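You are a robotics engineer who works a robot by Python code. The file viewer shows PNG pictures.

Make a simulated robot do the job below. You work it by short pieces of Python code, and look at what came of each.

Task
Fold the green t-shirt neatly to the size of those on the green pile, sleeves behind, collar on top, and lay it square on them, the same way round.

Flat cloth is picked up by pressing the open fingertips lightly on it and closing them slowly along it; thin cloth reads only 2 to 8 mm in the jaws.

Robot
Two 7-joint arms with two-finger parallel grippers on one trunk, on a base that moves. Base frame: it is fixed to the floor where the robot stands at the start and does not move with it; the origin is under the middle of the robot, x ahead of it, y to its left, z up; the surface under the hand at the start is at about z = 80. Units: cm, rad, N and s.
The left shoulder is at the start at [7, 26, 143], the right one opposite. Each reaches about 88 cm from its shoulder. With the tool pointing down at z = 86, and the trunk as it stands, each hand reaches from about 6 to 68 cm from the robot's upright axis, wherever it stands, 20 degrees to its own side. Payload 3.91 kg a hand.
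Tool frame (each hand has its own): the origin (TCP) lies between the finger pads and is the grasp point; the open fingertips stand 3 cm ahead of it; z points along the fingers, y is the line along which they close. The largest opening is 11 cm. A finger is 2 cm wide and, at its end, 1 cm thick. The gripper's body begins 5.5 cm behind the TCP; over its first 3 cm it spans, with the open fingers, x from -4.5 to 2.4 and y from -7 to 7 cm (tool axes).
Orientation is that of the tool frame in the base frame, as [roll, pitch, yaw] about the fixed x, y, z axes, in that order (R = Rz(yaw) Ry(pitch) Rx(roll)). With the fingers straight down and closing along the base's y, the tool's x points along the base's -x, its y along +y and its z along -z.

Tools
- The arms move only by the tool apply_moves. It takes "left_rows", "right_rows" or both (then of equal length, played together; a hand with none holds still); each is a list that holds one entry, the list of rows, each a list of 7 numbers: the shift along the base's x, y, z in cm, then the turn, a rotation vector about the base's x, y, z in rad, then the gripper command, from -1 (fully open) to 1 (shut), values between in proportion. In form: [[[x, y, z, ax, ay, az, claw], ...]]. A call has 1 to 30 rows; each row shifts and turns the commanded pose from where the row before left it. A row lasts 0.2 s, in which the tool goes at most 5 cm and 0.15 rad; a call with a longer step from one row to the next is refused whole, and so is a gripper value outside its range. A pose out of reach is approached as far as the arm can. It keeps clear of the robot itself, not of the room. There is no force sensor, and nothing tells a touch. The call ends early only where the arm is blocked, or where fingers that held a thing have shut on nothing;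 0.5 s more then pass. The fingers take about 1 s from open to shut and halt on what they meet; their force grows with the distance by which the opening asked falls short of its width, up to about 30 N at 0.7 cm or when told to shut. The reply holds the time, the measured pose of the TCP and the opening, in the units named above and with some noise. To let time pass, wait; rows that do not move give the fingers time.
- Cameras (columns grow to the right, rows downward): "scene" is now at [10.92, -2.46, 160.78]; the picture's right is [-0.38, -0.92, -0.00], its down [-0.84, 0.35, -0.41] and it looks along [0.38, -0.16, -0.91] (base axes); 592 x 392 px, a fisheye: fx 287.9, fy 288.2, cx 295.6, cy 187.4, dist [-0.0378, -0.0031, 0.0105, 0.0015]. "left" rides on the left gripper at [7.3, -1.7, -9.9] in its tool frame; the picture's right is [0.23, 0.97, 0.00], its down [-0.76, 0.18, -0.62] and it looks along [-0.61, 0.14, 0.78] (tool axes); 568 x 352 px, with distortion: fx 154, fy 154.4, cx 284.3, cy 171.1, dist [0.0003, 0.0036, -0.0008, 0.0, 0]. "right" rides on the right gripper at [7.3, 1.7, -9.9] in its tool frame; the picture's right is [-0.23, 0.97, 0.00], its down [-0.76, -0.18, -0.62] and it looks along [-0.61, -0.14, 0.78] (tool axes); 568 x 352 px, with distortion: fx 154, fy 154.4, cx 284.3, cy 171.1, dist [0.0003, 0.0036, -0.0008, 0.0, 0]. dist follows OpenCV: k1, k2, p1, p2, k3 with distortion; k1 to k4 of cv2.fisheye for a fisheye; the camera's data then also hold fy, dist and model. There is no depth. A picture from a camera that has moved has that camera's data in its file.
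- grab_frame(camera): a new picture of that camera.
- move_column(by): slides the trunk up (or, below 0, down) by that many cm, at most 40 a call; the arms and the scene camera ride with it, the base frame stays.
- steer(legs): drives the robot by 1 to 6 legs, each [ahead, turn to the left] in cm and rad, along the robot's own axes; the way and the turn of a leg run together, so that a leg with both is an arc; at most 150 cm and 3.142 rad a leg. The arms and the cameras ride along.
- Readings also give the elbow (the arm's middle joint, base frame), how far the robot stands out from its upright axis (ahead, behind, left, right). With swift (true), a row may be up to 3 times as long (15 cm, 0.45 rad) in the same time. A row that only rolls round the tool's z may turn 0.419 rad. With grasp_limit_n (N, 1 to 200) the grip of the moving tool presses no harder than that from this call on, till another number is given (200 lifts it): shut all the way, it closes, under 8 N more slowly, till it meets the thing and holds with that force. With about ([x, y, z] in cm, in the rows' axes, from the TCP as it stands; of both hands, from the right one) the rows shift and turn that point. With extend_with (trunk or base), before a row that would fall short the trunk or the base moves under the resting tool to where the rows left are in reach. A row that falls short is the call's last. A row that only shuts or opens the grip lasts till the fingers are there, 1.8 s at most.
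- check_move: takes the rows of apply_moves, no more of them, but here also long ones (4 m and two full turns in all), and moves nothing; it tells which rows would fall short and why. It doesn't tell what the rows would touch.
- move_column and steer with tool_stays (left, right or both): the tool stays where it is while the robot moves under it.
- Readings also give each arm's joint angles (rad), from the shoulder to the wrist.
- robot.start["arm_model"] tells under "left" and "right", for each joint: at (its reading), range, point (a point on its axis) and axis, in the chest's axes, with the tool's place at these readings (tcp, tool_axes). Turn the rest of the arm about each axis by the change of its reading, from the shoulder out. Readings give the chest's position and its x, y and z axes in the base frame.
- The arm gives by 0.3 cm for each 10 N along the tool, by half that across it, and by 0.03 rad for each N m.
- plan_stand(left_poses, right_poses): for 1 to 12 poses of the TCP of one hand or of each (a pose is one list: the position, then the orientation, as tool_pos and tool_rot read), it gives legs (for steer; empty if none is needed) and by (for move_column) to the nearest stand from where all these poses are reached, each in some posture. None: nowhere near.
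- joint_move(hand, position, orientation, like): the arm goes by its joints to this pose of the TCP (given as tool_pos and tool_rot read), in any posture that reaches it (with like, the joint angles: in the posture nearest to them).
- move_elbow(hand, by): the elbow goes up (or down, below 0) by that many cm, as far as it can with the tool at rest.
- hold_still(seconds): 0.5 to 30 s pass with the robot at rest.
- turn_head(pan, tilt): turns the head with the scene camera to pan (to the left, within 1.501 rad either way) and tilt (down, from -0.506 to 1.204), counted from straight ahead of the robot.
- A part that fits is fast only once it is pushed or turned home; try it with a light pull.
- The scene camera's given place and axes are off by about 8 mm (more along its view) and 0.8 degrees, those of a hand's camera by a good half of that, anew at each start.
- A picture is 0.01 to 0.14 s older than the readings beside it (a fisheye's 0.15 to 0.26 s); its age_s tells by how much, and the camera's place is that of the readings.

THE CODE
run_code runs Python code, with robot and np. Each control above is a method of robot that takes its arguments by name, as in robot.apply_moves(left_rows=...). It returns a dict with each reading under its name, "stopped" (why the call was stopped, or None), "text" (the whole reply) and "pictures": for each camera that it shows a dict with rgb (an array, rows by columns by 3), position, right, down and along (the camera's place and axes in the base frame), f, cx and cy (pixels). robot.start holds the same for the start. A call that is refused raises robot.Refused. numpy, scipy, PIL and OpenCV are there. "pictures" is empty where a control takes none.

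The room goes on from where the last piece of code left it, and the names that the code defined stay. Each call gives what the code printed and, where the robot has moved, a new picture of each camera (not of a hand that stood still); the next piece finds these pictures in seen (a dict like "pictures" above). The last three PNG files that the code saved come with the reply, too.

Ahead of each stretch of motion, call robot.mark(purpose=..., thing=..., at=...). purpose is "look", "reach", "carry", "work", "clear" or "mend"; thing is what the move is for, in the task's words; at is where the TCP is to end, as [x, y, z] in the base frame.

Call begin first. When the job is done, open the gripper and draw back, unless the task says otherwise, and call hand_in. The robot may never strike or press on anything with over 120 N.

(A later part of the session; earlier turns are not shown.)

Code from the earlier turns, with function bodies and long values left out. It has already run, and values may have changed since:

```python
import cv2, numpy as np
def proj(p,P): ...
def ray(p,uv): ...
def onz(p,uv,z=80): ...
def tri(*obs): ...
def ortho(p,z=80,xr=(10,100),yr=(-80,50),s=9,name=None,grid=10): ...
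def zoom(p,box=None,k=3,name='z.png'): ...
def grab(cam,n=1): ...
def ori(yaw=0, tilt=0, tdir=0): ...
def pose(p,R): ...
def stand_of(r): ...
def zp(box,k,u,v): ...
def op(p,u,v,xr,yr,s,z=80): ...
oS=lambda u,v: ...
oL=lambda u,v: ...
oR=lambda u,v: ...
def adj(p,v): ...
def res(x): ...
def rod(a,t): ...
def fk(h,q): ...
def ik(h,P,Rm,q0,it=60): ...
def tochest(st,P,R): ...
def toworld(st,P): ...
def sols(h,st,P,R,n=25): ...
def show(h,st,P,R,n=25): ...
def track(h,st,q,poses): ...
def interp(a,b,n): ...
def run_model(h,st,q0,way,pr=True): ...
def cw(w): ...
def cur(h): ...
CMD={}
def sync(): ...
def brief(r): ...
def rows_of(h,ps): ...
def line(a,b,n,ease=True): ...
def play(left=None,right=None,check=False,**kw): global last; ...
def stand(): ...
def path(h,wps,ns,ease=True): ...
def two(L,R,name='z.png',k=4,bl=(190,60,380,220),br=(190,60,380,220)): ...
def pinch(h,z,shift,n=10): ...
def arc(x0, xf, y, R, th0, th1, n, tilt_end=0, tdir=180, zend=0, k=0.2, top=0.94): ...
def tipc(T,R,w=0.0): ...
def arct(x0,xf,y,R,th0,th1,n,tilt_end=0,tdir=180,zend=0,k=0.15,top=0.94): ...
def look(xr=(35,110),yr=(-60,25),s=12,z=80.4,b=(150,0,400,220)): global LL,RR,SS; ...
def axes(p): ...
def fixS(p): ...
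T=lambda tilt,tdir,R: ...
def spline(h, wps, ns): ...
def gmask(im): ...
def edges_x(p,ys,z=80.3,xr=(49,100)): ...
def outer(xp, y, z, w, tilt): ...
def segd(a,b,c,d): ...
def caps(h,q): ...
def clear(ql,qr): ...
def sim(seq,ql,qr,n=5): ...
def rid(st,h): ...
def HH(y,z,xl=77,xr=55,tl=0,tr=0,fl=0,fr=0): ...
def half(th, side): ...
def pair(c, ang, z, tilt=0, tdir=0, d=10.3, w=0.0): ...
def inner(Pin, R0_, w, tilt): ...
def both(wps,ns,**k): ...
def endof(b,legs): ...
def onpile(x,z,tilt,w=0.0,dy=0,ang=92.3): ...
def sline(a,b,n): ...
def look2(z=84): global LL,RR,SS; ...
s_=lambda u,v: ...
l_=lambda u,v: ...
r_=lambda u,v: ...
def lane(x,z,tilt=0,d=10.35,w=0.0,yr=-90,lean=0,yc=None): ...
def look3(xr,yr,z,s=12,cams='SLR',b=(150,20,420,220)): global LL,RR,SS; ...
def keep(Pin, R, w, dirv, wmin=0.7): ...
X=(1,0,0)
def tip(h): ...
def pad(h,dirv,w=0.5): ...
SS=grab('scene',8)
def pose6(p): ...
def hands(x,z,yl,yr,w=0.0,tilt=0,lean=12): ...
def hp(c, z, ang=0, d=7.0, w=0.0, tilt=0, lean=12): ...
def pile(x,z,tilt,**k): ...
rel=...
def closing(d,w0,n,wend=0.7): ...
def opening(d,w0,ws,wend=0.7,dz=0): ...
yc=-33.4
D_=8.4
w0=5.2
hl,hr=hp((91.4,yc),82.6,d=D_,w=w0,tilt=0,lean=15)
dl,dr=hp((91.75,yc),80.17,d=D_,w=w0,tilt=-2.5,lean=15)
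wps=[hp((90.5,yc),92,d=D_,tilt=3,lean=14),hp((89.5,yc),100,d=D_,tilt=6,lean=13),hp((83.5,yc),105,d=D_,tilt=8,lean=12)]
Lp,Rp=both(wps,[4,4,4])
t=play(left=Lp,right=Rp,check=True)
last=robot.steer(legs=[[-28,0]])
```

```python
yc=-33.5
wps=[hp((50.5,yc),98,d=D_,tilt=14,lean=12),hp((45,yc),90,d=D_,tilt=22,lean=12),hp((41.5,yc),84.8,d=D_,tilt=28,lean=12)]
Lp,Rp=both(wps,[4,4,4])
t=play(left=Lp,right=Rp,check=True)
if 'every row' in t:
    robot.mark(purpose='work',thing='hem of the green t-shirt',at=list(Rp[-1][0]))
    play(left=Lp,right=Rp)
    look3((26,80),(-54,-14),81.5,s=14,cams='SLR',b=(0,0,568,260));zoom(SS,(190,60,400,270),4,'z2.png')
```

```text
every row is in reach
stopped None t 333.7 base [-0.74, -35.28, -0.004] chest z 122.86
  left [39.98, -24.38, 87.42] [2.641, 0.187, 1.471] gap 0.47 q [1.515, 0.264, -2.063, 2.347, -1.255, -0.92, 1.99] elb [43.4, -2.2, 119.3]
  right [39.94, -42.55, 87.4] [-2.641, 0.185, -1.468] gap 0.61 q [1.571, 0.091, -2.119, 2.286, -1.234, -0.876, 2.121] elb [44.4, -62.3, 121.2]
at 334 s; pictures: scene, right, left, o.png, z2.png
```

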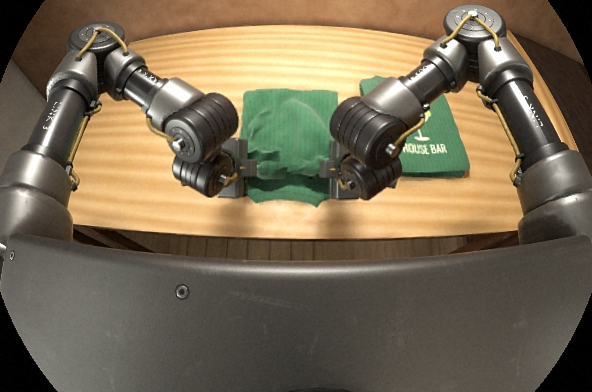

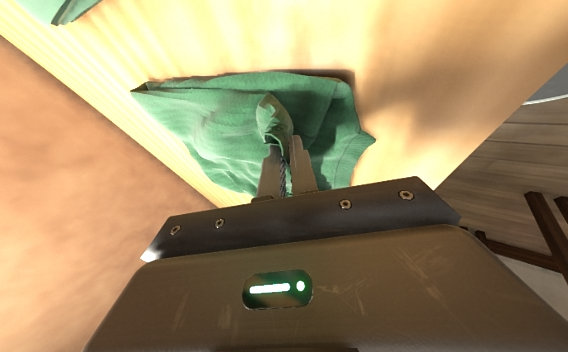

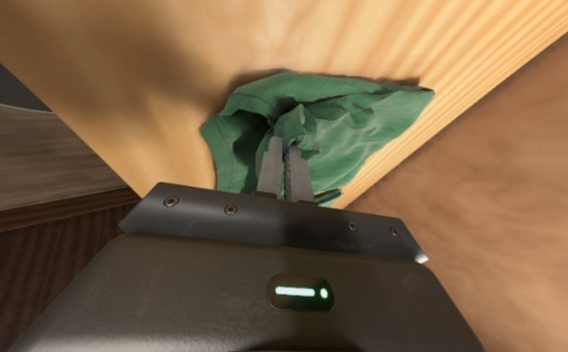

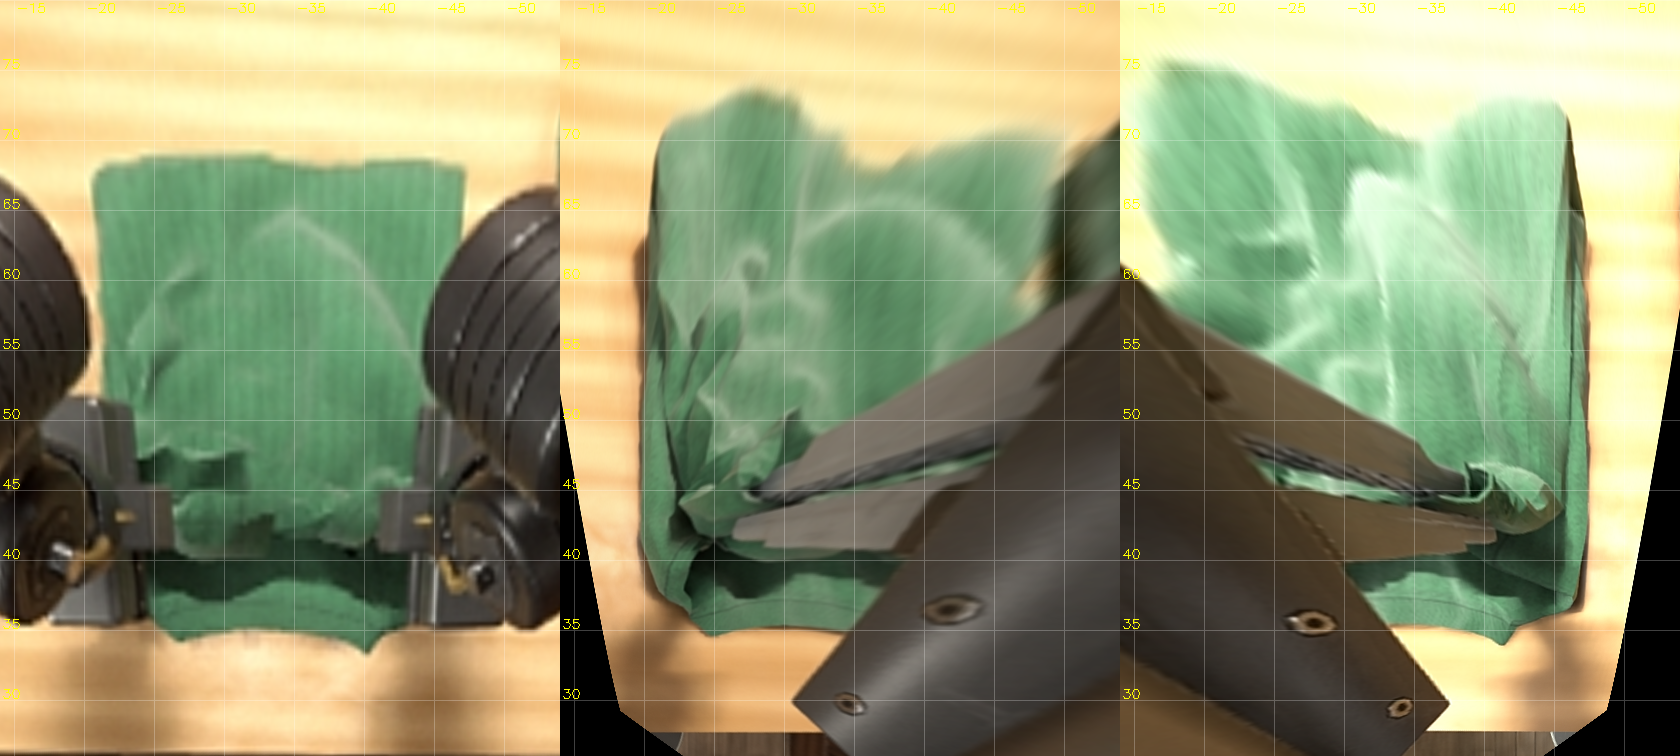

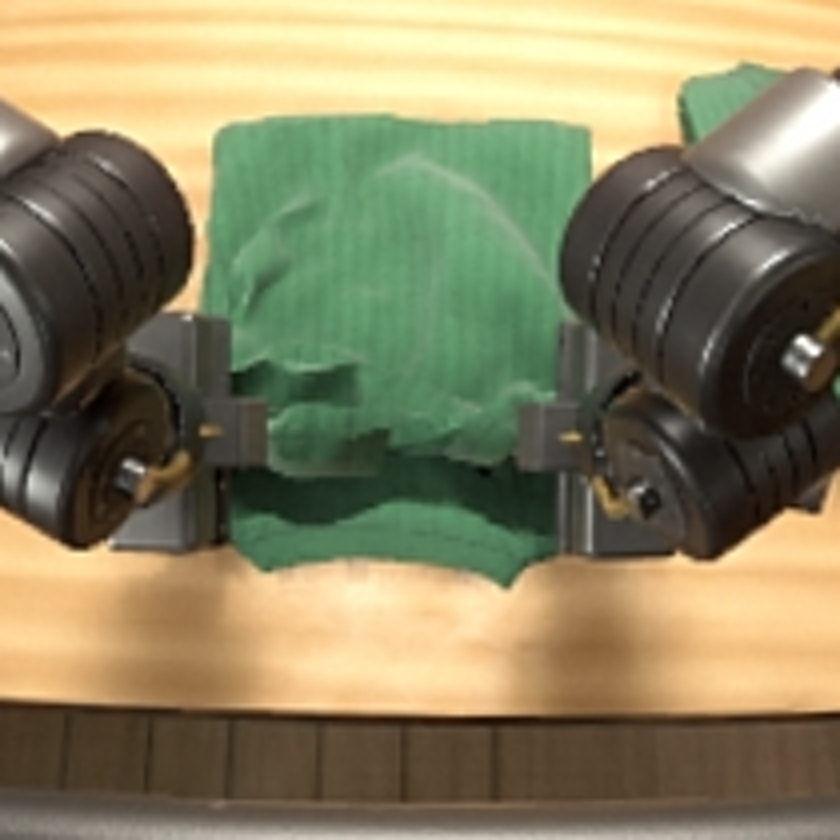

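```python
wps=[hp((38.5,yc),83.2,d=D_+0.2,tilt=25,lean=12)]
Lp,Rp=both(wps,[4])
t=play(left=Lp,right=Rp,check=True)
if 'every row' in t:
    robot.mark(purpose='work',thing='hem of the green t-shirt',at=list(Rp[-1][0]))
    play(left=Lp,right=Rp)
    look3((26,80),(-54,-14),81.5,s=14,cams='S',b=(130,30,460,230));zoom(SS,(190,60,400,270),4,'z2.png')
```

```text
every row is in reach
stopped None t 334.9 base [-0.74, -35.28, -0.004] chest z 122.93
  left [37.19, -24.28, 85.95] [2.695, 0.185, 1.482] gap 0.47 q [1.51, 0.201, -2.142, 2.377, -1.246, -0.932, 2.094] elb [43.8, -4.5, 118.9]
  right [37.13, -42.79, 85.92] [-2.693, 0.192, -1.48] gap 0.61 q [1.532, 0.056, -2.15, 2.32, -1.257, -0.892, 2.206] elb [44.3, -61.0, 119.8]
at 335 s; pictures: scene, right, left, o.png, z.png, z2.png
```

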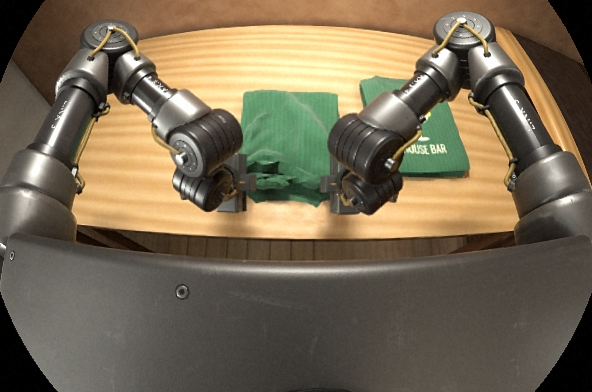

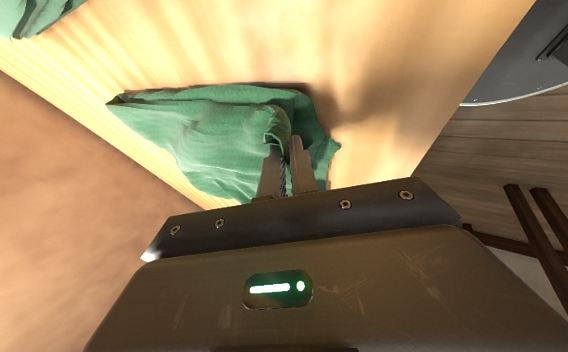

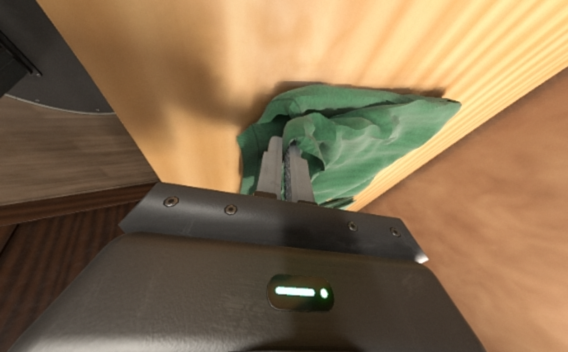

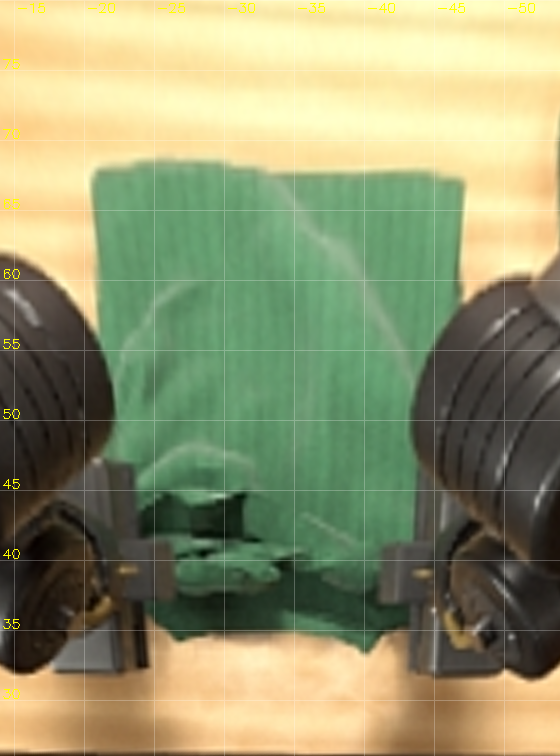

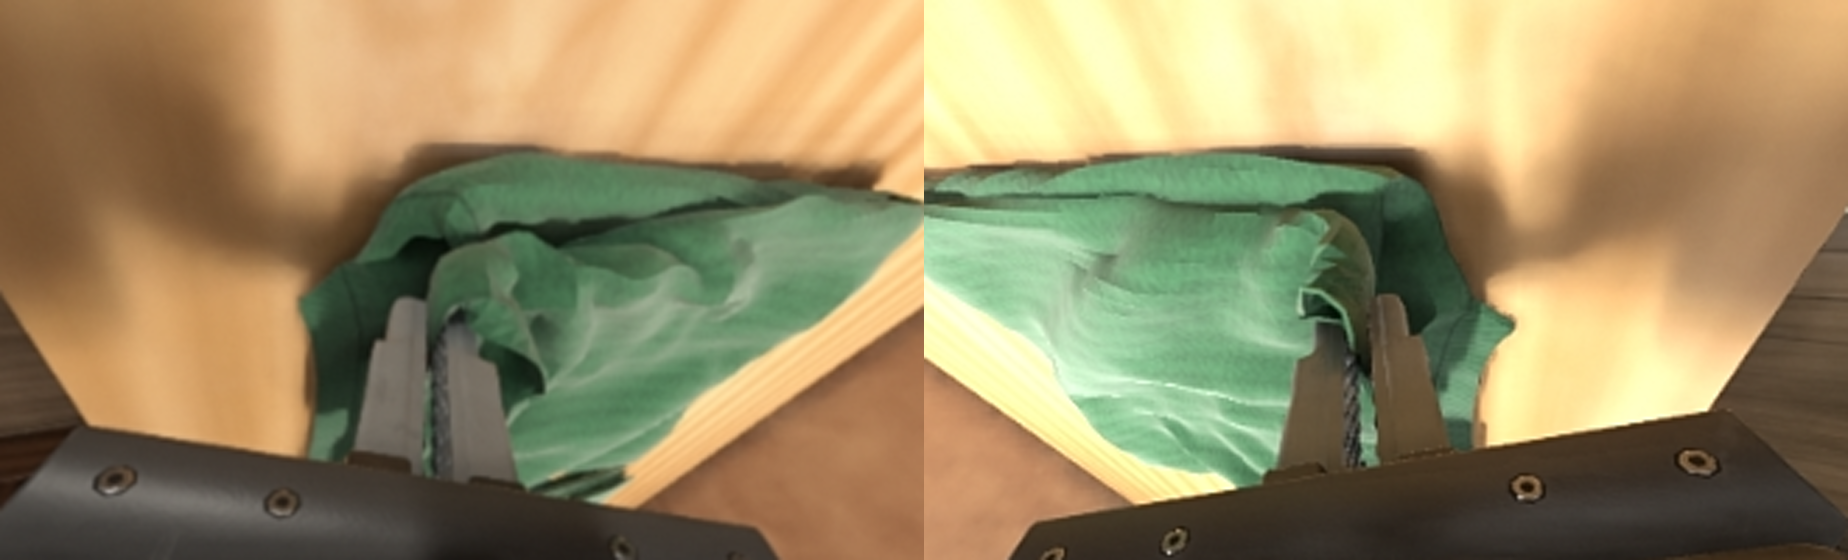

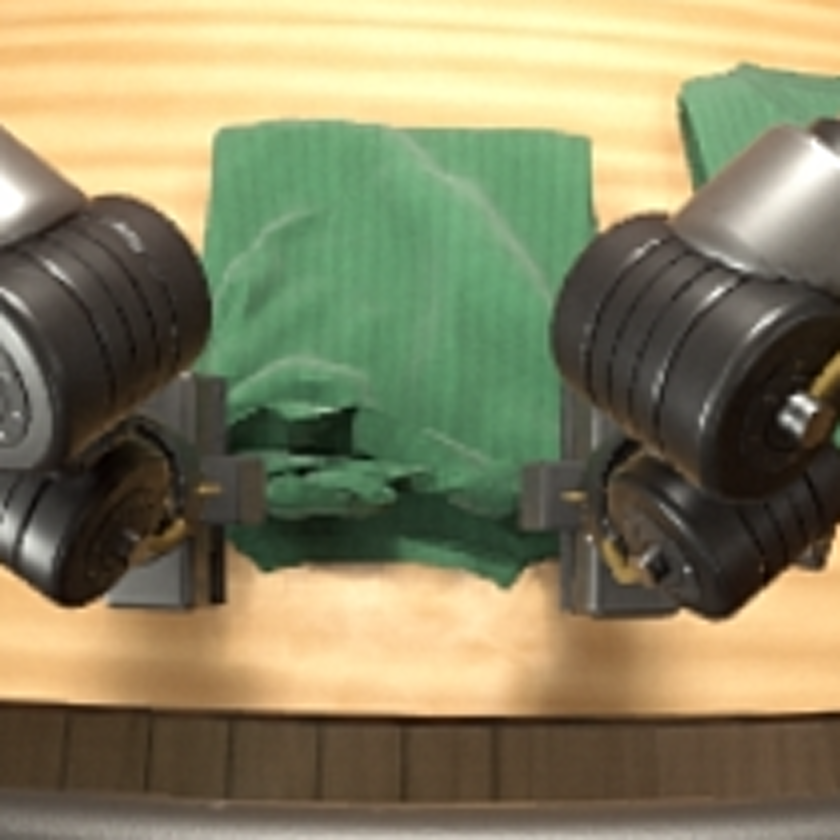

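```python
out={}
for h,sg in(('left',1),('right',-1)):
    R=CMD[h][1];pf=pad(h,X,0.5)
    P=[keep(pf+np.array(d),R,w,X,0.5) for d,w in zip([(0,0,0.1),(-0.2,0,0.3),(-0.6,0,0.6),(-1.2,0,1.4),(-1.6,0,3.2)],[1.2,2.2,2.8,2.8,2.8])]
    out[h]=P
C0=dict(CMD)
for h in out:CMD[h]=out[h][-1]
l2,r2=both([hp((37.5,yc),90.5,d=8.6,w=3.2,tilt=18),hp((50,yc),97,d=7.2,w=6.3,tilt=2)],[2,6])
CMD.update(C0)
Lp=out['left']+l2;Rp=out['right']+r2
t=play(left=Lp,right=Rp,check=True)
if 'every row' in t:
    robot.mark(purpose='clear',thing='hem of the green t-shirt',at=list(Rp[-1][0]))
    play(left=Lp,right=Rp)
    look3((26,80),(-54,-14),81.5,s=14,cams='SLR',b=(100,0,468,230));zoom(SS,(190,60,400,270),4,'z2.png')
```

```text
every row is in reach
stopped None t 338.4 base [-0.74, -35.28, -0.004] chest z 122.84
  left [49.71, -25.61, 100.06] [3.103, 0.206, 1.56] gap 6.28 q [2.023, 0.297, -2.185, 1.904, -0.778, 0.227, 1.593] elb [40.3, -0.8, 137.4]
  right [49.72, -41.33, 100.07] [-3.105, 0.206, -1.56] gap 6.32 q [1.871, 0.265, -1.923, 1.827, -1.025, 0.178, 1.583] elb [42.4, -68.6, 132.9]
at 338 s; pictures: scene, right, left, o.png, z2.png
```

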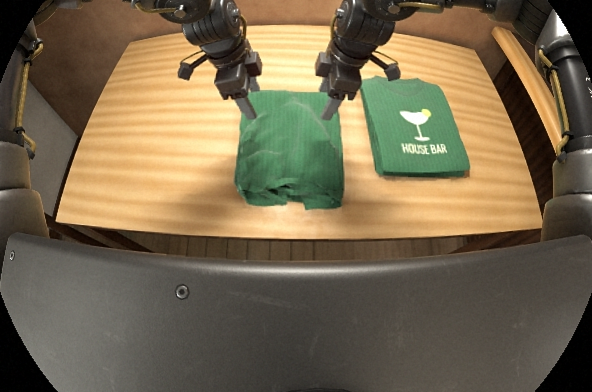

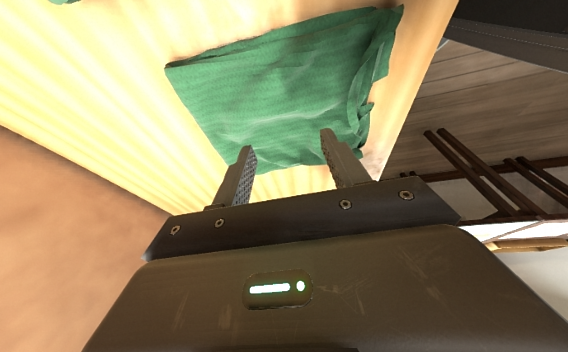

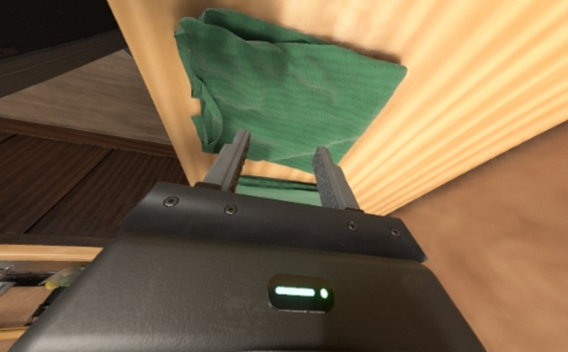

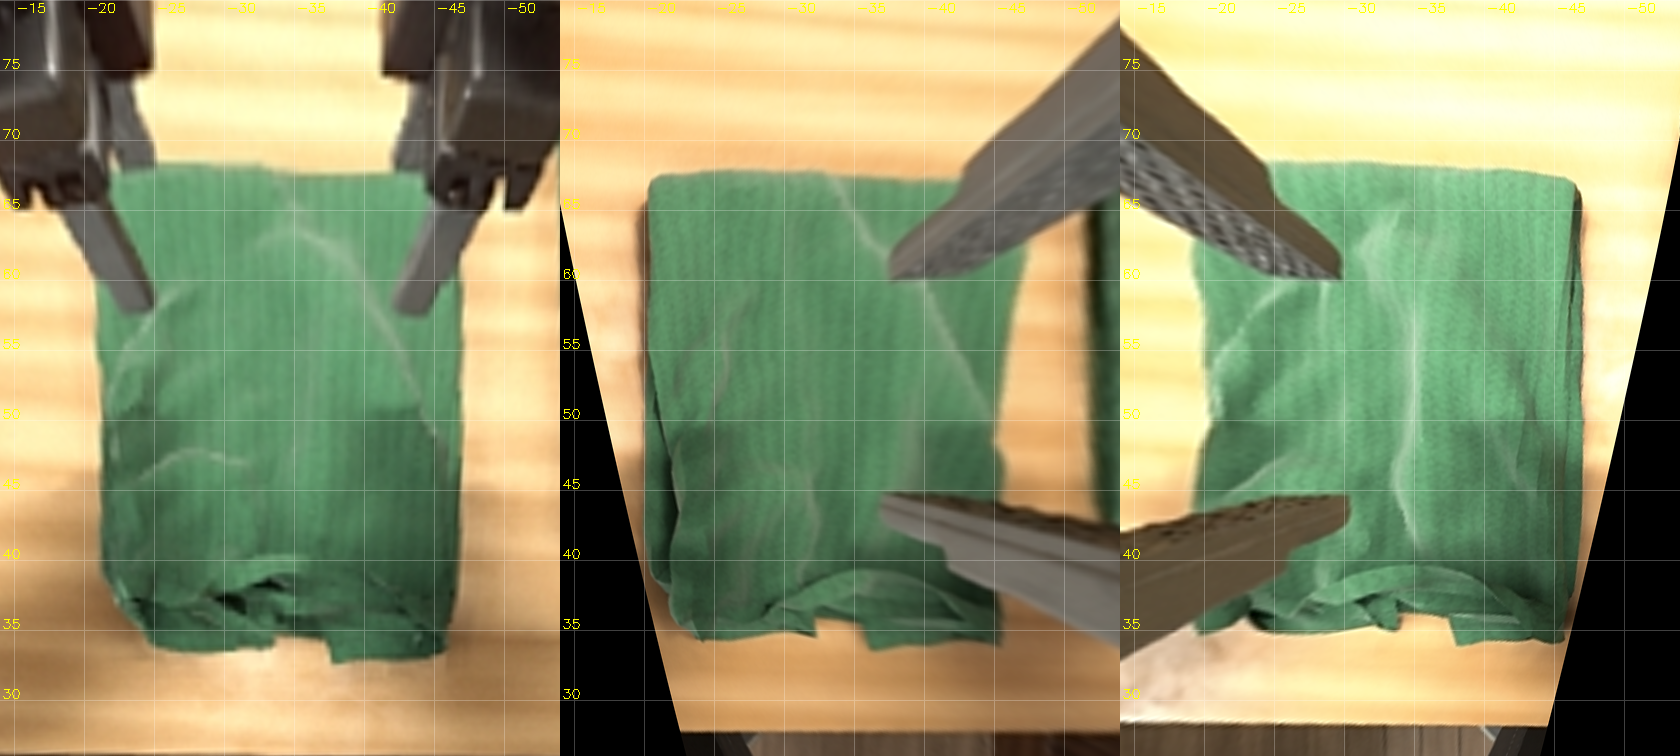

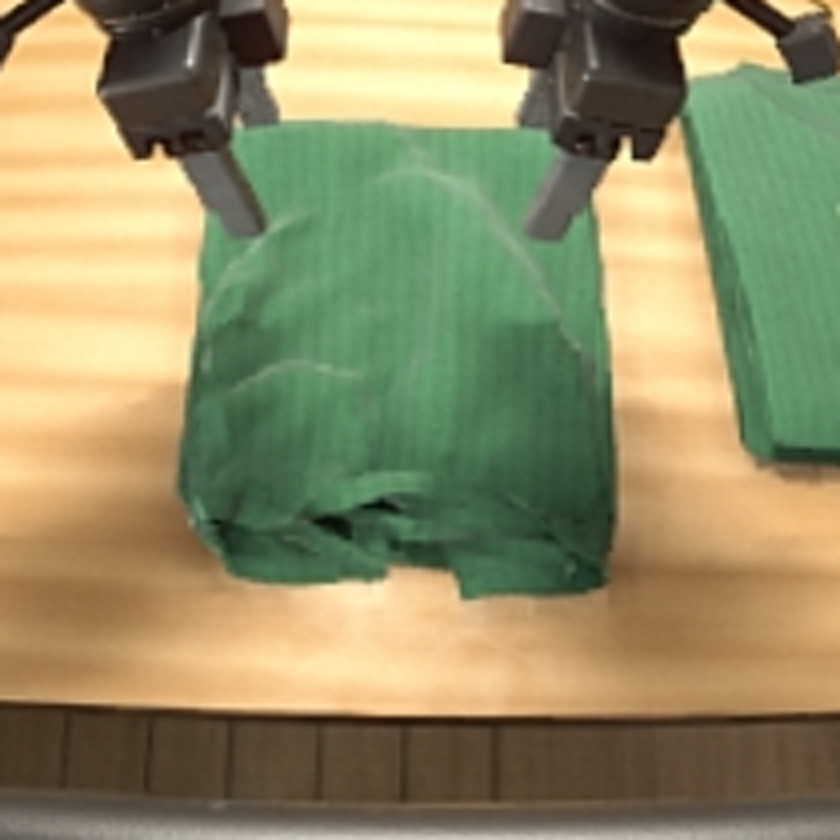

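```python
ql=np.array(last['left_joint angles']);qr=np.array(last['right_joint angles']);A=stand()
rng=np.array(robot.start['arm_model']['left']['range'])
def sim2(seq,ql,qr,n=3):
    prev=None;E=0;CL=np.array([99,99.]);M=9;el=9;where=None
    for k,(st,l,r) in enumerate(seq):
        steps=[(st,l,r)] if prev is None else ([(st,l,r)] if tuple(st)!=tuple(prev[0]) else [(st,a,b) for a,b in zip(interp(prev[1][:2],l[:2],n),interp(prev[2][:2],r[:2],n))])
        for s_,a,b in steps:
            ql,e1=ik('left',*tochest(s_,a[0],a[1]),ql);qr,e2=ik('right',*tochest(s_,b[0],b[1]),qr)
            E=max(E,e1,e2);CL=np.minimum(CL,clear(ql,qr));el=min(el,ql[3],qr[3])
        prev=(st,l,r)
    return E,CL,el,ql,qr
yc=-33.6
def plan(bx,by,h1,h2,t1,t2):
    C=(bx,by,h1,t1);C2=(bx,by,h1,t2);D=(bx,by,h2,t2)
    s=[(C,rel(A,C,CMD['left']),rel(A,C,CMD['right'])),(C,)+hp((66.2,yc),80.5,tilt=-6),(C,)+hp((63.3,yc),80.7,tilt=0),(C,)+hp((64,yc),98,tilt=12)]
    top=pile(80,116.5,28)
    l,r=[rel(D,C,p) for p in top]
    s+=[(C,l,r),(C2,rel(C,C2,l),rel(C,C2,r)),(D,)+top,(D,)+pile(70,108,27),(D,)+pile(56,98,28),(D,)+pile(47,86,32),(D,)+pile(43.5,90,32)]
    return s
import time;t0=time.time()
for args in [(10,-48,5,-18,-16,-16),(10,-48,5,-18,-16,-8),(9,-50,5,-18,-16,-10),(9,-52,8,-15,-16,-10),(8,-50,8,-18,-16,-12),(7,-50,8,-18,-18,-12),(8,-46,4,-22,-16,-12),(8,-42,0,-28,-16,-12),(8,-54,12,-12,-16,-12)]:
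    E,CL,el,a,b=sim2(plan(*args),ql,qr);print(args,round(E,1),CL,round(el,2),a.round(1),b.round(1),round(time.time()-t0,1))
```

```text
(10, -48, 5, -18, -16, -16) 4.1 [8.9 7.3] 0.92 [ 1.6 -0.4 -2.1  2.1 -1.4 -0.6  2.9] [ 1.5  0.7 -2.1  2.4 -0.6 -0.9  0.8] 0.1
(10, -48, 5, -18, -16, -8) 3.3 [8.9 7.6] 0.95 [ 1.4 -0.4 -2.2  1.9 -1.4 -0.8  2.8] [ 1.3  0.7 -2.2  2.2 -0.2 -0.9  0.4] 0.2
(9, -50, 5, -18, -16, -10) 3.1 [8.9 7.3] 0.79 [ 1.5 -0.4 -2.3  2.  -1.4 -0.7  2.9] [ 1.4  0.7 -2.2  2.3 -0.3 -0.9  0.6] 0.3
(9, -52, 8, -15, -16, -10) 3.0 [8.9 6.8] 0.82 [ 1.5 -0.4 -2.3  2.1 -1.4 -0.8  2.8] [ 1.3  0.7 -2.2  2.3 -0.3 -1.   0.6] 0.5
(8, -50, 8, -18, -16, -12) 2.7 [8.8 7.5] 0.8 [ 1.5 -0.4 -2.2  2.1 -1.4 -0.7  2.9] [ 1.4  0.7 -2.2  2.3 -0.4 -0.9  0.7] 0.6
(7, -50, 8, -18, -18, -12) 2.0 [8.8 7.8] 0.69 [ 1.6 -0.4 -2.2  2.1 -1.4 -0.7  2.9] [ 1.4  0.6 -2.1  2.3 -0.5 -0.8  0.7] 0.7
(8, -46, 4, -22, -16, -12) 2.6 [8.8 8.8] 0.55 [ 1.5 -0.4 -2.2  2.  -1.4 -0.6  2.9] [ 1.4  0.7 -2.1  2.2 -0.5 -0.7  0.5] 0.8
(8, -42, 0, -28, -16, -12) 2.1 [ 8.7 10.1] 0.27 [ 1.6 -0.4 -2.2  2.  -1.4 -0.6  2.9] [ 1.4  0.7 -2.1  2.1 -0.4 -0.6  0.5] 0.9
(8, -54, 12, -12, -16, -12) 2.6 [8.9 6.6] 0.82 [ 1.5 -0.4 -2.3  2.1 -1.4 -0.8  2.8] [ 1.4  0.6 -2.2  2.4 -0.5 -1.   0.9] 1.0
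at 338 s; pictures: none, as the robot has not moved
```

```python
res=[]
for bx in(2,4,6,8):
  for by in(-44,-48,-52,-56):
    for h1 in(0,5,10,15):
      for h2 in(-24,-17,-10):
        for t1,t2 in((-20.2,-20.2),(-20.2,-10)):
            E,CL,el,a,b=sim2(plan(bx,by,h1,h2,t1,t2),ql,qr,2)
            res.append((round(E,1),-round(el,2),bx,by,h1,h2,t1,t2,CL,a.round(1),b.round(1)))
ok=[r for r in res if r[0]<0.6 and -r[1]>0.3]
ok.sort(key=lambda r:(r[1]))
print(len(ok))
for r in ok[:25]:print(r)
res.sort(key=lambda r:r[0]+max(0,0.6+r[1])*3)
for r in res[:10]:print(r)
```

```text
14
(np.float64(0.2), np.float64(-0.69), 4, -48, 10, -10, -20.2, -10, array([ 8.9, 10.1]), array([ 1.4, -0.4, -2.1,  1.8, -1.4, -0.8,  2.5]), array([ 1.3,  0.9, -2.2,  2.2, -0.3, -0.8,  0.5]))
(np.float64(0.0), np.float64(-0.61), 4, -52, 10, -10, -20.2, -10, array([8.9, 8.9]), array([ 1.5, -0.4, -2.2,  2. , -1.4, -0.8,  2.6]), array([ 1.3,  0.7, -2.1,  2.2, -0.4, -0.9,  0.7]))
(np.float64(0.2), np.float64(-0.55), 4, -48, 5, -10, -20.2, -10, array([ 9. , 10.1]), array([ 1.4, -0.4, -2.1,  1.8, -1.4, -0.8,  2.5]), array([ 1.3,  0.9, -2.1,  2.2, -0.4, -0.8,  0.5]))
(np.float64(0.3), np.float64(-0.54), 4, -52, 10, -10, -20.2, -20.2, array([8.9, 7.5]), array([ 1.8, -0.4, -2.1,  2.2, -1.4, -0.6,  2.8]), array([ 1.5,  0.7, -1.9,  2.5, -1. , -0.8,  1.3]))
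(np.float64(0.3), np.float64(-0.45), 4, -52, 5, -10, -20.2, -20.2, array([9. , 7.5]), array([ 1.8, -0.4, -2.1,  2.2, -1.4, -0.6,  2.8]), array([ 1.7,  0.6, -2.2,  2.5, -0.7, -0.8,  1.2]))
(np.float64(0.2), np.float64(-0.45), 4, -52, 5, -10, -20.2, -10, array([9. , 8.8]), array([ 1.5, -0.4, -2.2,  2. , -1.4, -0.8,  2.6]), array([ 1.5,  0.7, -2.3,  2.2, -0.2, -0.9,  0.7]))
(np.float64(0.2), np.float64(-0.43), 4, -52, 5, -17, -20.2, -10, array([8.9, 8.2]), array([ 1.5, -0.4, -2.3,  2.1, -1.4, -0.8,  2.9]), array([ 1.4,  0.6, -2.1,  2.2, -0.4, -0.8,  0.7]))
(np.float64(0.1), np.float64(-0.39), 2, -44, 5, -10, -20.2, -10, array([ 9. , 12.7]), array([ 1.4, -0.4, -2. ,  1.6, -1.4, -0.8,  2.3]), array([ 1.1,  1. , -1.8,  2.1, -0.5, -0.7,  0.4]))
(np.float64(0.1), np.float64(-0.37), 2, -48, 5, -10, -20.2, -10, array([ 9. , 11.9]), array([ 1.5, -0.4, -2.2,  1.8, -1.3, -0.7,  2.4]), array([ 1.2,  0.9, -1.8,  2.2, -0.5, -0.8,  0.5]))
(np.float64(0.0), np.float64(-0.35), 4, -56, 10, -10, -20.2, -20.2, array([8.9, 6.3]), array([ 1.8, -0.4, -2.1,  2.3, -1.4, -0.6,  2.9]), array([ 1.4,  0.5, -1.7,  2.5, -1.4, -0.8,  1.6]))
(np.float64(0.0), np.float64(-0.35), 4, -56, 10, -10, -20.2, -10, array([8.9, 7.9]), array([ 1.5, -0.3, -2.3,  2.1, -1.4, -0.8,  2.8]), array([ 1.2,  0.6, -2. ,  2.2, -0.6, -1. ,  0.9]))
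(np.float64(0.5), np.float64(-0.32), 4, -52, 5, -17, -20.2, -20.2, array([8.9, 7.2]), array([ 1.8, -0.4, -2.2,  2.3, -1.4, -0.6,  3. ]), array([ 1.6,  0.6, -2. ,  2.4, -0.9, -0.7,  1.2]))
(np.float64(0.5), np.float64(-0.32), 4, -52, 10, -17, -20.2, -20.2, array([8.7, 7.2]), array([ 1.8, -0.4, -2.2,  2.3, -1.4, -0.6,  3. ]), array([ 1.6,  0.6, -2. ,  2.4, -0.9, -0.7,  1.2]))
(np.float64(0.0), np.float64(-0.31), 4, -48, 10, -17, -20.2, -10, array([8.7, 9.7]), array([ 1.5, -0.4, -2.2,  1.9, -1.4, -0.7,  2.7]), array([ 1.1,  0.8, -1.7,  2.1, -0.6, -0.8,  0.5]))
(np.float64(0.0), np.float64(-0.61), 4, -52, 10, -10, -20.2, -10, array([8.9, 8.9]), array([ 1.5, -0.4, -2.2,  2. , -1.4, -0.8,  2.6]), array([ 1.3,  0.7, -2.1,  2.2, -0.4, -0.9,  0.7]))
(np.float64(0.2), np.float64(-0.69), 4, -48, 10, -10, -20.2, -10, array([ 8.9, 10.1]), array([ 1.4, -0.4, -2.1,  1.8, -1.4, -0.8,  2.5]), array([ 1.3,  0.9, -2.2,  2.2, -0.3, -0.8,  0.5]))
(np.float64(0.2), np.float64(-0.55), 4, -48, 5, -10, -20.2, -10, array([ 9. , 10.1]), array([ 1.4, -0.4, -2.1,  1.8, -1.4, -0.8,  2.5]), array([ 1.3,  0.9, -2.1,  2.2, -0.4, -0.8,  0.5]))
(np.float64(0.3), np.float64(-0.54), 4, -52, 10, -10, -20.2, -20.2, array([8.9, 7.5]), array([ 1.8, -0.4, -2.1,  2.2, -1.4, -0.6,  2.8]), array([ 1.5,  0.7, -1.9,  2.5, -1. , -0.8,  1.3]))
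(np.float64(0.2), np.float64(-0.45), 4, -52, 5, -10, -20.2, -10, array([9. , 8.8]), array([ 1.5, -0.4, -2.2,  2. , -1.4, -0.8,  2.6]), array([ 1.5,  0.7, -2.3,  2.2, -0.2, -0.9,  0.7]))
(np.float64(0.2), np.float64(-0.43), 4, -52, 5, -17, -20.2, -10, array([8.9, 8.2]), array([ 1.5, -0.4, -2.3,  2.1, -1.4, -0.8,  2.9]), array([ 1.4,  0.6, -2.1,  2.2, -0.4, -0.8,  0.7]))
(np.float64(0.1), np.float64(-0.39), 2, -44, 5, -10, -20.2, -10, array([ 9. , 12.7]), array([ 1.4, -0.4, -2. ,  1.6, -1.4, -0.8,  2.3]), array([ 1.1,  1. , -1.8,  2.1, -0.5, -0.7,  0.4]))
(np.float64(0.3), np.float64(-0.45), 4, -52, 5, -10, -20.2, -20.2, array([9. , 7.5]), array([ 1.8, -0.4, -2.1,  2.2, -1.4, -0.6,  2.8]), array([ 1.7,  0.6, -2.2,  2.5, -0.7, -0.8,  1.2]))
(np.float64(0.0), np.float64(-0.35), 4, -56, 10, -10, -20.2, -20.2, array([8.9, 6.3]), array([ 1.8, -0.4, -2.1,  2.3, -1.4, -0.6,  2.9]), array([ 1.4,  0.5, -1.7,  2.5, -1.4, -0.8,  1.6]))
(np.float64(0.0), np.float64(-0.35), 4, -56, 10, -10, -20.2, -10, array([8.9, 7.9]), array([ 1.5, -0.3, -2.3,  2.1, -1.4, -0.8,  2.8]), array([ 1.2,  0.6, -2. ,  2.2, -0.6, -1. ,  0.9]))
at 338 s; pictures: none, as the robot has not moved
```

```python
def arc(S,d,a):
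    h=np.radians(S[2]);a_=np.radians(a)
    if abs(a)<1e-6: dx,dy=d*np.cos(h),d*np.sin(h)
    else: r=d/a_;dx=r*(np.sin(h+a_)-np.sin(h));dy=-r*(np.cos(h+a_)-np.cos(h))
    return (S[0]+dx,S[1]+dy,S[2]+a,S[3])
def plan2(bx,by,h1,d,h2,t1,t2):
    C=(bx,by,h1,t1);C2=(bx,by,h1,t2);D=arc(C2,d,h2-h1)
    s=[(C,rel(A,C,CMD['left']),rel(A,C,CMD['right'])),(C,)+hp((66.2,yc),80.5,tilt=-6),(C,)+hp((63.3,yc),80.7,tilt=0),(C,)+hp((66,yc),98,tilt=12)]
    top=pile(76,117.5,30)
    l,r=[rel(D,C,p) for p in top]
    s+=[(C,l,r),(C2,rel(C,C2,l),rel(C,C2,r)),(D,)+top,(D,)+pile(80,114,32),(D,)+pile(70,108,29),(D,)+pile(56,98,28),(D,)+pile(47,86,32),(D,)+pile(43.5,90,32)]
    return s,D
res=[]
for bx in(7,9):
  for by in(-50,-54,-58):
    for h1 in(10,16,22):
     for d in(-5,-8,-11):
      for h2 in(-12,-6,0):
        for t1,t2 in((-20.2,-20.2),(-20.2,-12)):
            s,D=plan2(bx,by,h1,d,h2,t1,t2)
            E,CL,el,a,b=sim2(s,ql,qr,2)
            mg=min(a[1]+0.4,3-a[6],2.51-b[3],2.51-a[3])
            res.append((round(float(E),1),round(float(el),2),round(float(mg),2),(bx,by,h1,d,h2,t2),np.round(D[:2],1),CL,a.round(1),b.round(1)))
ok=[r for r in res if r[0]<0.3]
for t2 in(-20.2,-12):
    o=[r for r in ok if r[3][-1]==t2];o.sort(key=lambda r:-min((r[1]-0.4)/3,r[2]))
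    print(t2,len(o))
    for r in o[:8]:print(r)
```

```text
-20.2 45
(0.0, 0.69, 0.1, (9, -58, 16, -8, -6, -20.2), array([  1.1, -58.7]), array([ 8.9, 10. ]), array([ 1.9, -0.3, -2.2,  2.3, -1.2, -0.7,  2.7]), array([ 1.7,  0.4, -2.1,  2.4, -1. , -0.9,  1.6]))
(0.0, 0.68, 0.09, (9, -58, 10, -8, -6, -20.2), array([  1. , -58.3]), array([ 9. , 10.1]), array([ 1.9, -0.3, -2.2,  2.3, -1.2, -0.7,  2.6]), array([ 1.7,  0.5, -2.1,  2.4, -1. , -0.9,  1.6]))
(0.0, 0.72, 0.06, (9, -54, 16, -8, -6, -20.2), array([  1.1, -54.7]), array([ 8.9, 10.3]), array([ 1.9, -0.3, -2.2,  2.2, -1.2, -0.6,  2.6]), array([ 1.7,  0.6, -2.1,  2.4, -0.9, -0.8,  1.4]))
(0.0, 0.57, 0.06, (7, -58, 16, -5, -6, -20.2), array([  2. , -58.4]), array([8.9, 8.9]), array([ 1.8, -0.3, -2.1,  2.3, -1.4, -0.7,  2.7]), array([ 1.7,  0.4, -2.1,  2.4, -1. , -0.9,  1.6]))
(0.0, 0.67, 0.05, (7, -54, 16, -5, -6, -20.2), array([  2. , -54.4]), array([8.9, 9.2]), array([ 1.8, -0.3, -2.1,  2.2, -1.3, -0.6,  2.6]), array([ 1.7,  0.6, -2.1,  2.5, -0.9, -0.9,  1.4]))
(0.0, 0.72, 0.05, (9, -54, 10, -8, -6, -20.2), array([  1. , -54.3]), array([ 9. , 10.3]), array([ 1.9, -0.3, -2.2,  2.1, -1.2, -0.6,  2.6]), array([ 1.7,  0.6, -2.1,  2.4, -0.9, -0.8,  1.3]))
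(0.0, 0.66, 0.03, (7, -50, 10, -5, -6, -20.2), array([  2. , -50.2]), array([9. , 9.8]), array([ 1.8, -0.4, -2. ,  2. , -1.4, -0.6,  2.5]), array([ 1.7,  0.8, -2.1,  2.4, -0.8, -0.8,  1.1]))
(0.0, 0.66, 0.03, (7, -50, 16, -5, -6, -20.2), array([  2. , -50.4]), array([8.9, 9.7]), array([ 1.8, -0.4, -2. ,  2. , -1.4, -0.6,  2.5]), array([ 1.7,  0.8, -2.1,  2.4, -0.8, -0.8,  1.1]))
-12 73
(0.0, 0.81, 0.13, (9, -58, 16, -8, -6, -12), array([  1.1, -58.7]), array([ 8.9, 11.3]), array([ 1.6, -0.3, -2.3,  2.1, -1.2, -0.8,  2.5]), array([ 1.5,  0.5, -2.2,  2.2, -0.6, -1. ,  1.2]))
(0.0, 0.8, 0.12, (9, -58, 16, -8, 0, -12), array([  1.1, -59.1]), array([ 9. , 11.6]), array([ 1.6, -0.3, -2.3,  2. , -1.2, -0.8,  2.3]), array([ 1.5,  0.6, -2.2,  2.3, -0.6, -1.1,  1.2]))
(0.0, 0.7, 0.12, (9, -58, 10, -8, -6, -12), array([  1. , -58.3]), array([ 9. , 11.4]), array([ 1.6, -0.3, -2.3,  2.1, -1.2, -0.8,  2.5]), array([ 1.5,  0.5, -2.2,  2.2, -0.6, -1. ,  1.1]))
(0.0, 0.7, 0.11, (9, -58, 10, -8, 0, -12), array([  1. , -58.7]), array([ 9.1, 11.6]), array([ 1.6, -0.3, -2.3,  2. , -1.2, -0.8,  2.3]), array([ 1.5,  0.6, -2.2,  2.3, -0.6, -1.1,  1.2]))
(0.0, 0.65, 0.09, (7, -54, 16, -5, -12, -12), array([  2.1, -54.2]), array([ 8.7, 10.1]), array([ 1.6, -0.3, -2.3,  2.1, -1.4, -0.8,  2.7]), array([ 1.5,  0.6, -2.2,  2.2, -0.5, -0.9,  0.9]))
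(0.0, 0.62, 0.13, (7, -54, 10, -8, -6, -12), array([ -1. , -54.3]), array([ 9. , 13.8]), array([ 1.6, -0.3, -2.2,  1.9, -1.2, -0.8,  2.3]), array([ 1.4,  0.7, -2.1,  2.2, -0.5, -0.9,  0.9]))
(0.0, 0.62, 0.17, (7, -54, 16, -8, -6, -12), array([ -0.9, -54.7]), array([ 8.9, 13.7]), array([ 1.5, -0.2, -2.2,  1.9, -1.2, -0.8,  2.3]), array([ 1.5,  0.7, -2.1,  2.2, -0.5, -0.9,  0.9]))
(0.0, 0.67, 0.07, (7, -54, 16, -5, -6, -12), array([  2. , -54.4]), array([ 8.9, 10.6]), array([ 1.6, -0.3, -2.2,  2. , -1.3, -0.8,  2.5]), array([ 1.4,  0.7, -2.2,  2.3, -0.5, -1. ,  0.9]))
at 338 s; pictures: none, as the robot has not moved
```

```python
from scipy.optimize import fsolve
def run(S,legs):
    for d,a in legs:S=arc(S,d,np.degrees(a))
    return S
a1=-1.36;a2=np.radians(14-A[2])-a1
f=lambda v:np.array(run(A,[[1.5,a1],[v[0],0],[v[1],a2]])[:2])-[8.8,-55.3]
v=fsolve(f,[12,12]);legs=[[1.5,a1],[float(v[0]),0],[float(v[1]),float(a2)]];print(legs,run(A,legs))
robot.mark(purpose='reach',thing='fold of the green t-shirt',at=[59.5,-49,100])
last=robot.steer(legs=legs);sync();brief(last)
if last['stopped']:print(last['text'])
look3((30,84),(-88,-14),81.5,s=9,cams='SLR',b=(0,0,568,260))
```

```text
[[1.5, -1.36], [16.280265162672844, 0], [6.749295726327381, 1.6083460952792064]] (np.float64(8.8), np.float64(-55.300000000000004), np.float64(14.0), -20.159999999999997)
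stopped None t 347.2 base [8.87, -55.48, 0.231] chest z 122.84
  left [55.62, -34.53, 100.01] [3.105, 0.208, 1.794] gap 6.28 q [2.021, 0.3, -2.18, 1.904, -0.782, 0.225, 1.593] elb [40.7, -12.5, 137.3]
  right [59.3, -49.81, 99.99] [-3.105, 0.209, -1.33] gap 6.32 q [1.869, 0.267, -1.922, 1.829, -1.026, 0.176, 1.583] elb [58.4, -78.1, 132.8]
at 347 s; pictures: scene, right, left, o.png
```

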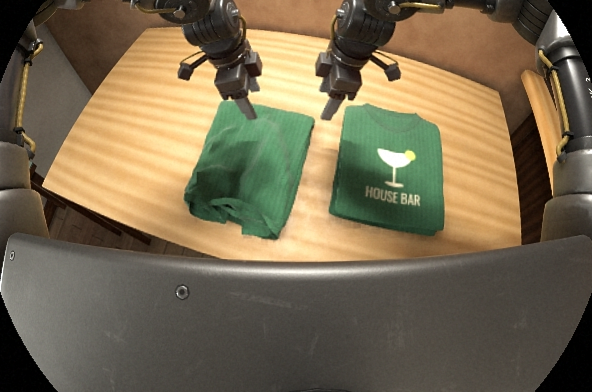

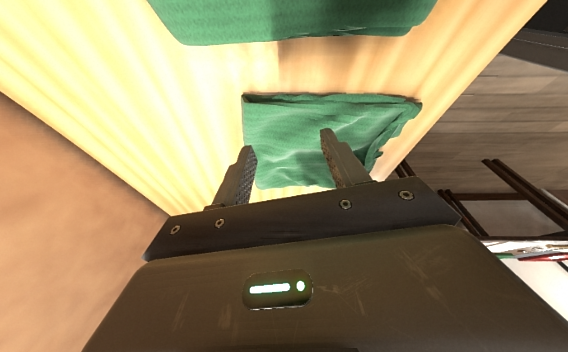

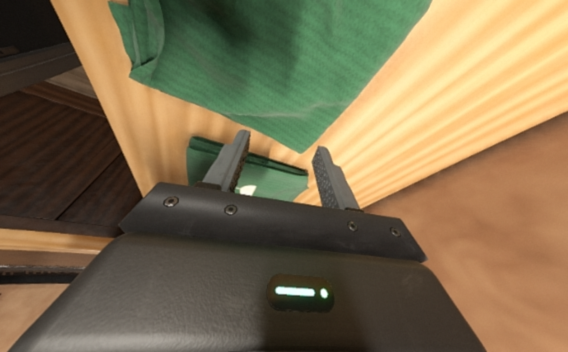

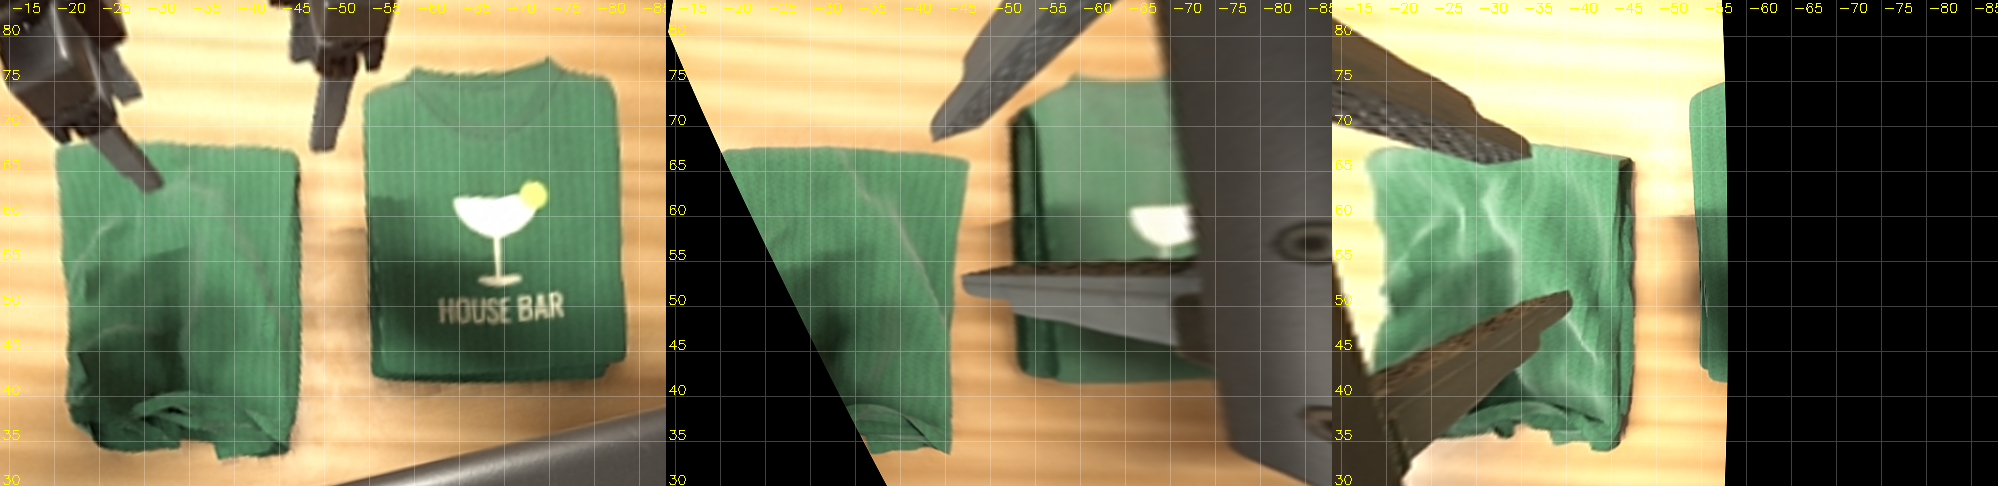

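```python
yc=-33.5;D_=7.2
h=hp((65.6,yc),85.0,ang=-1,d=D_,w=5.6,tilt=-5)
Lp,Rp=both([hp((62,yc-2),91,ang=4,d=7.6,w=5.8,tilt=-2),h],[5,5])
t=play(left=Lp,right=Rp,check=True)
d=hp((65.9,yc),80.35,ang=-1,d=D_,w=5.6,tilt=-6)
t2=play(left=Lp+[d[0]],right=Rp+[d[1]],check=True)
if 'every row' in t:
    robot.mark(purpose='reach',thing='fold of the green t-shirt',at=list(Rp[-1][0]))
    play(left=Lp,right=Rp)
    look3((50,76),(-52,-16),81.0,s=17,cams='SLR',b=(150,20,420,220))
```

```text
every row is in reach
every row is in reach
stopped None t 349.9 base [8.87, -55.48, 0.231] chest z 122.87
  left [65.97, -25.7, 87.91] [-3.054, 0.209, 1.569] gap 5.69 q [1.646, 0.169, -2.246, 1.037, -0.929, 0.6, 0.747] elb [45.5, -16.2, 123.8]
  right [65.71, -41.36, 87.9] [3.049, 0.208, -1.604] gap 5.71 q [1.59, -0.028, -2.028, 1.126, -0.955, 0.319, 1.503] elb [57.6, -67.0, 122.2]
at 350 s; pictures: scene, right, left, o.png, z.png
```

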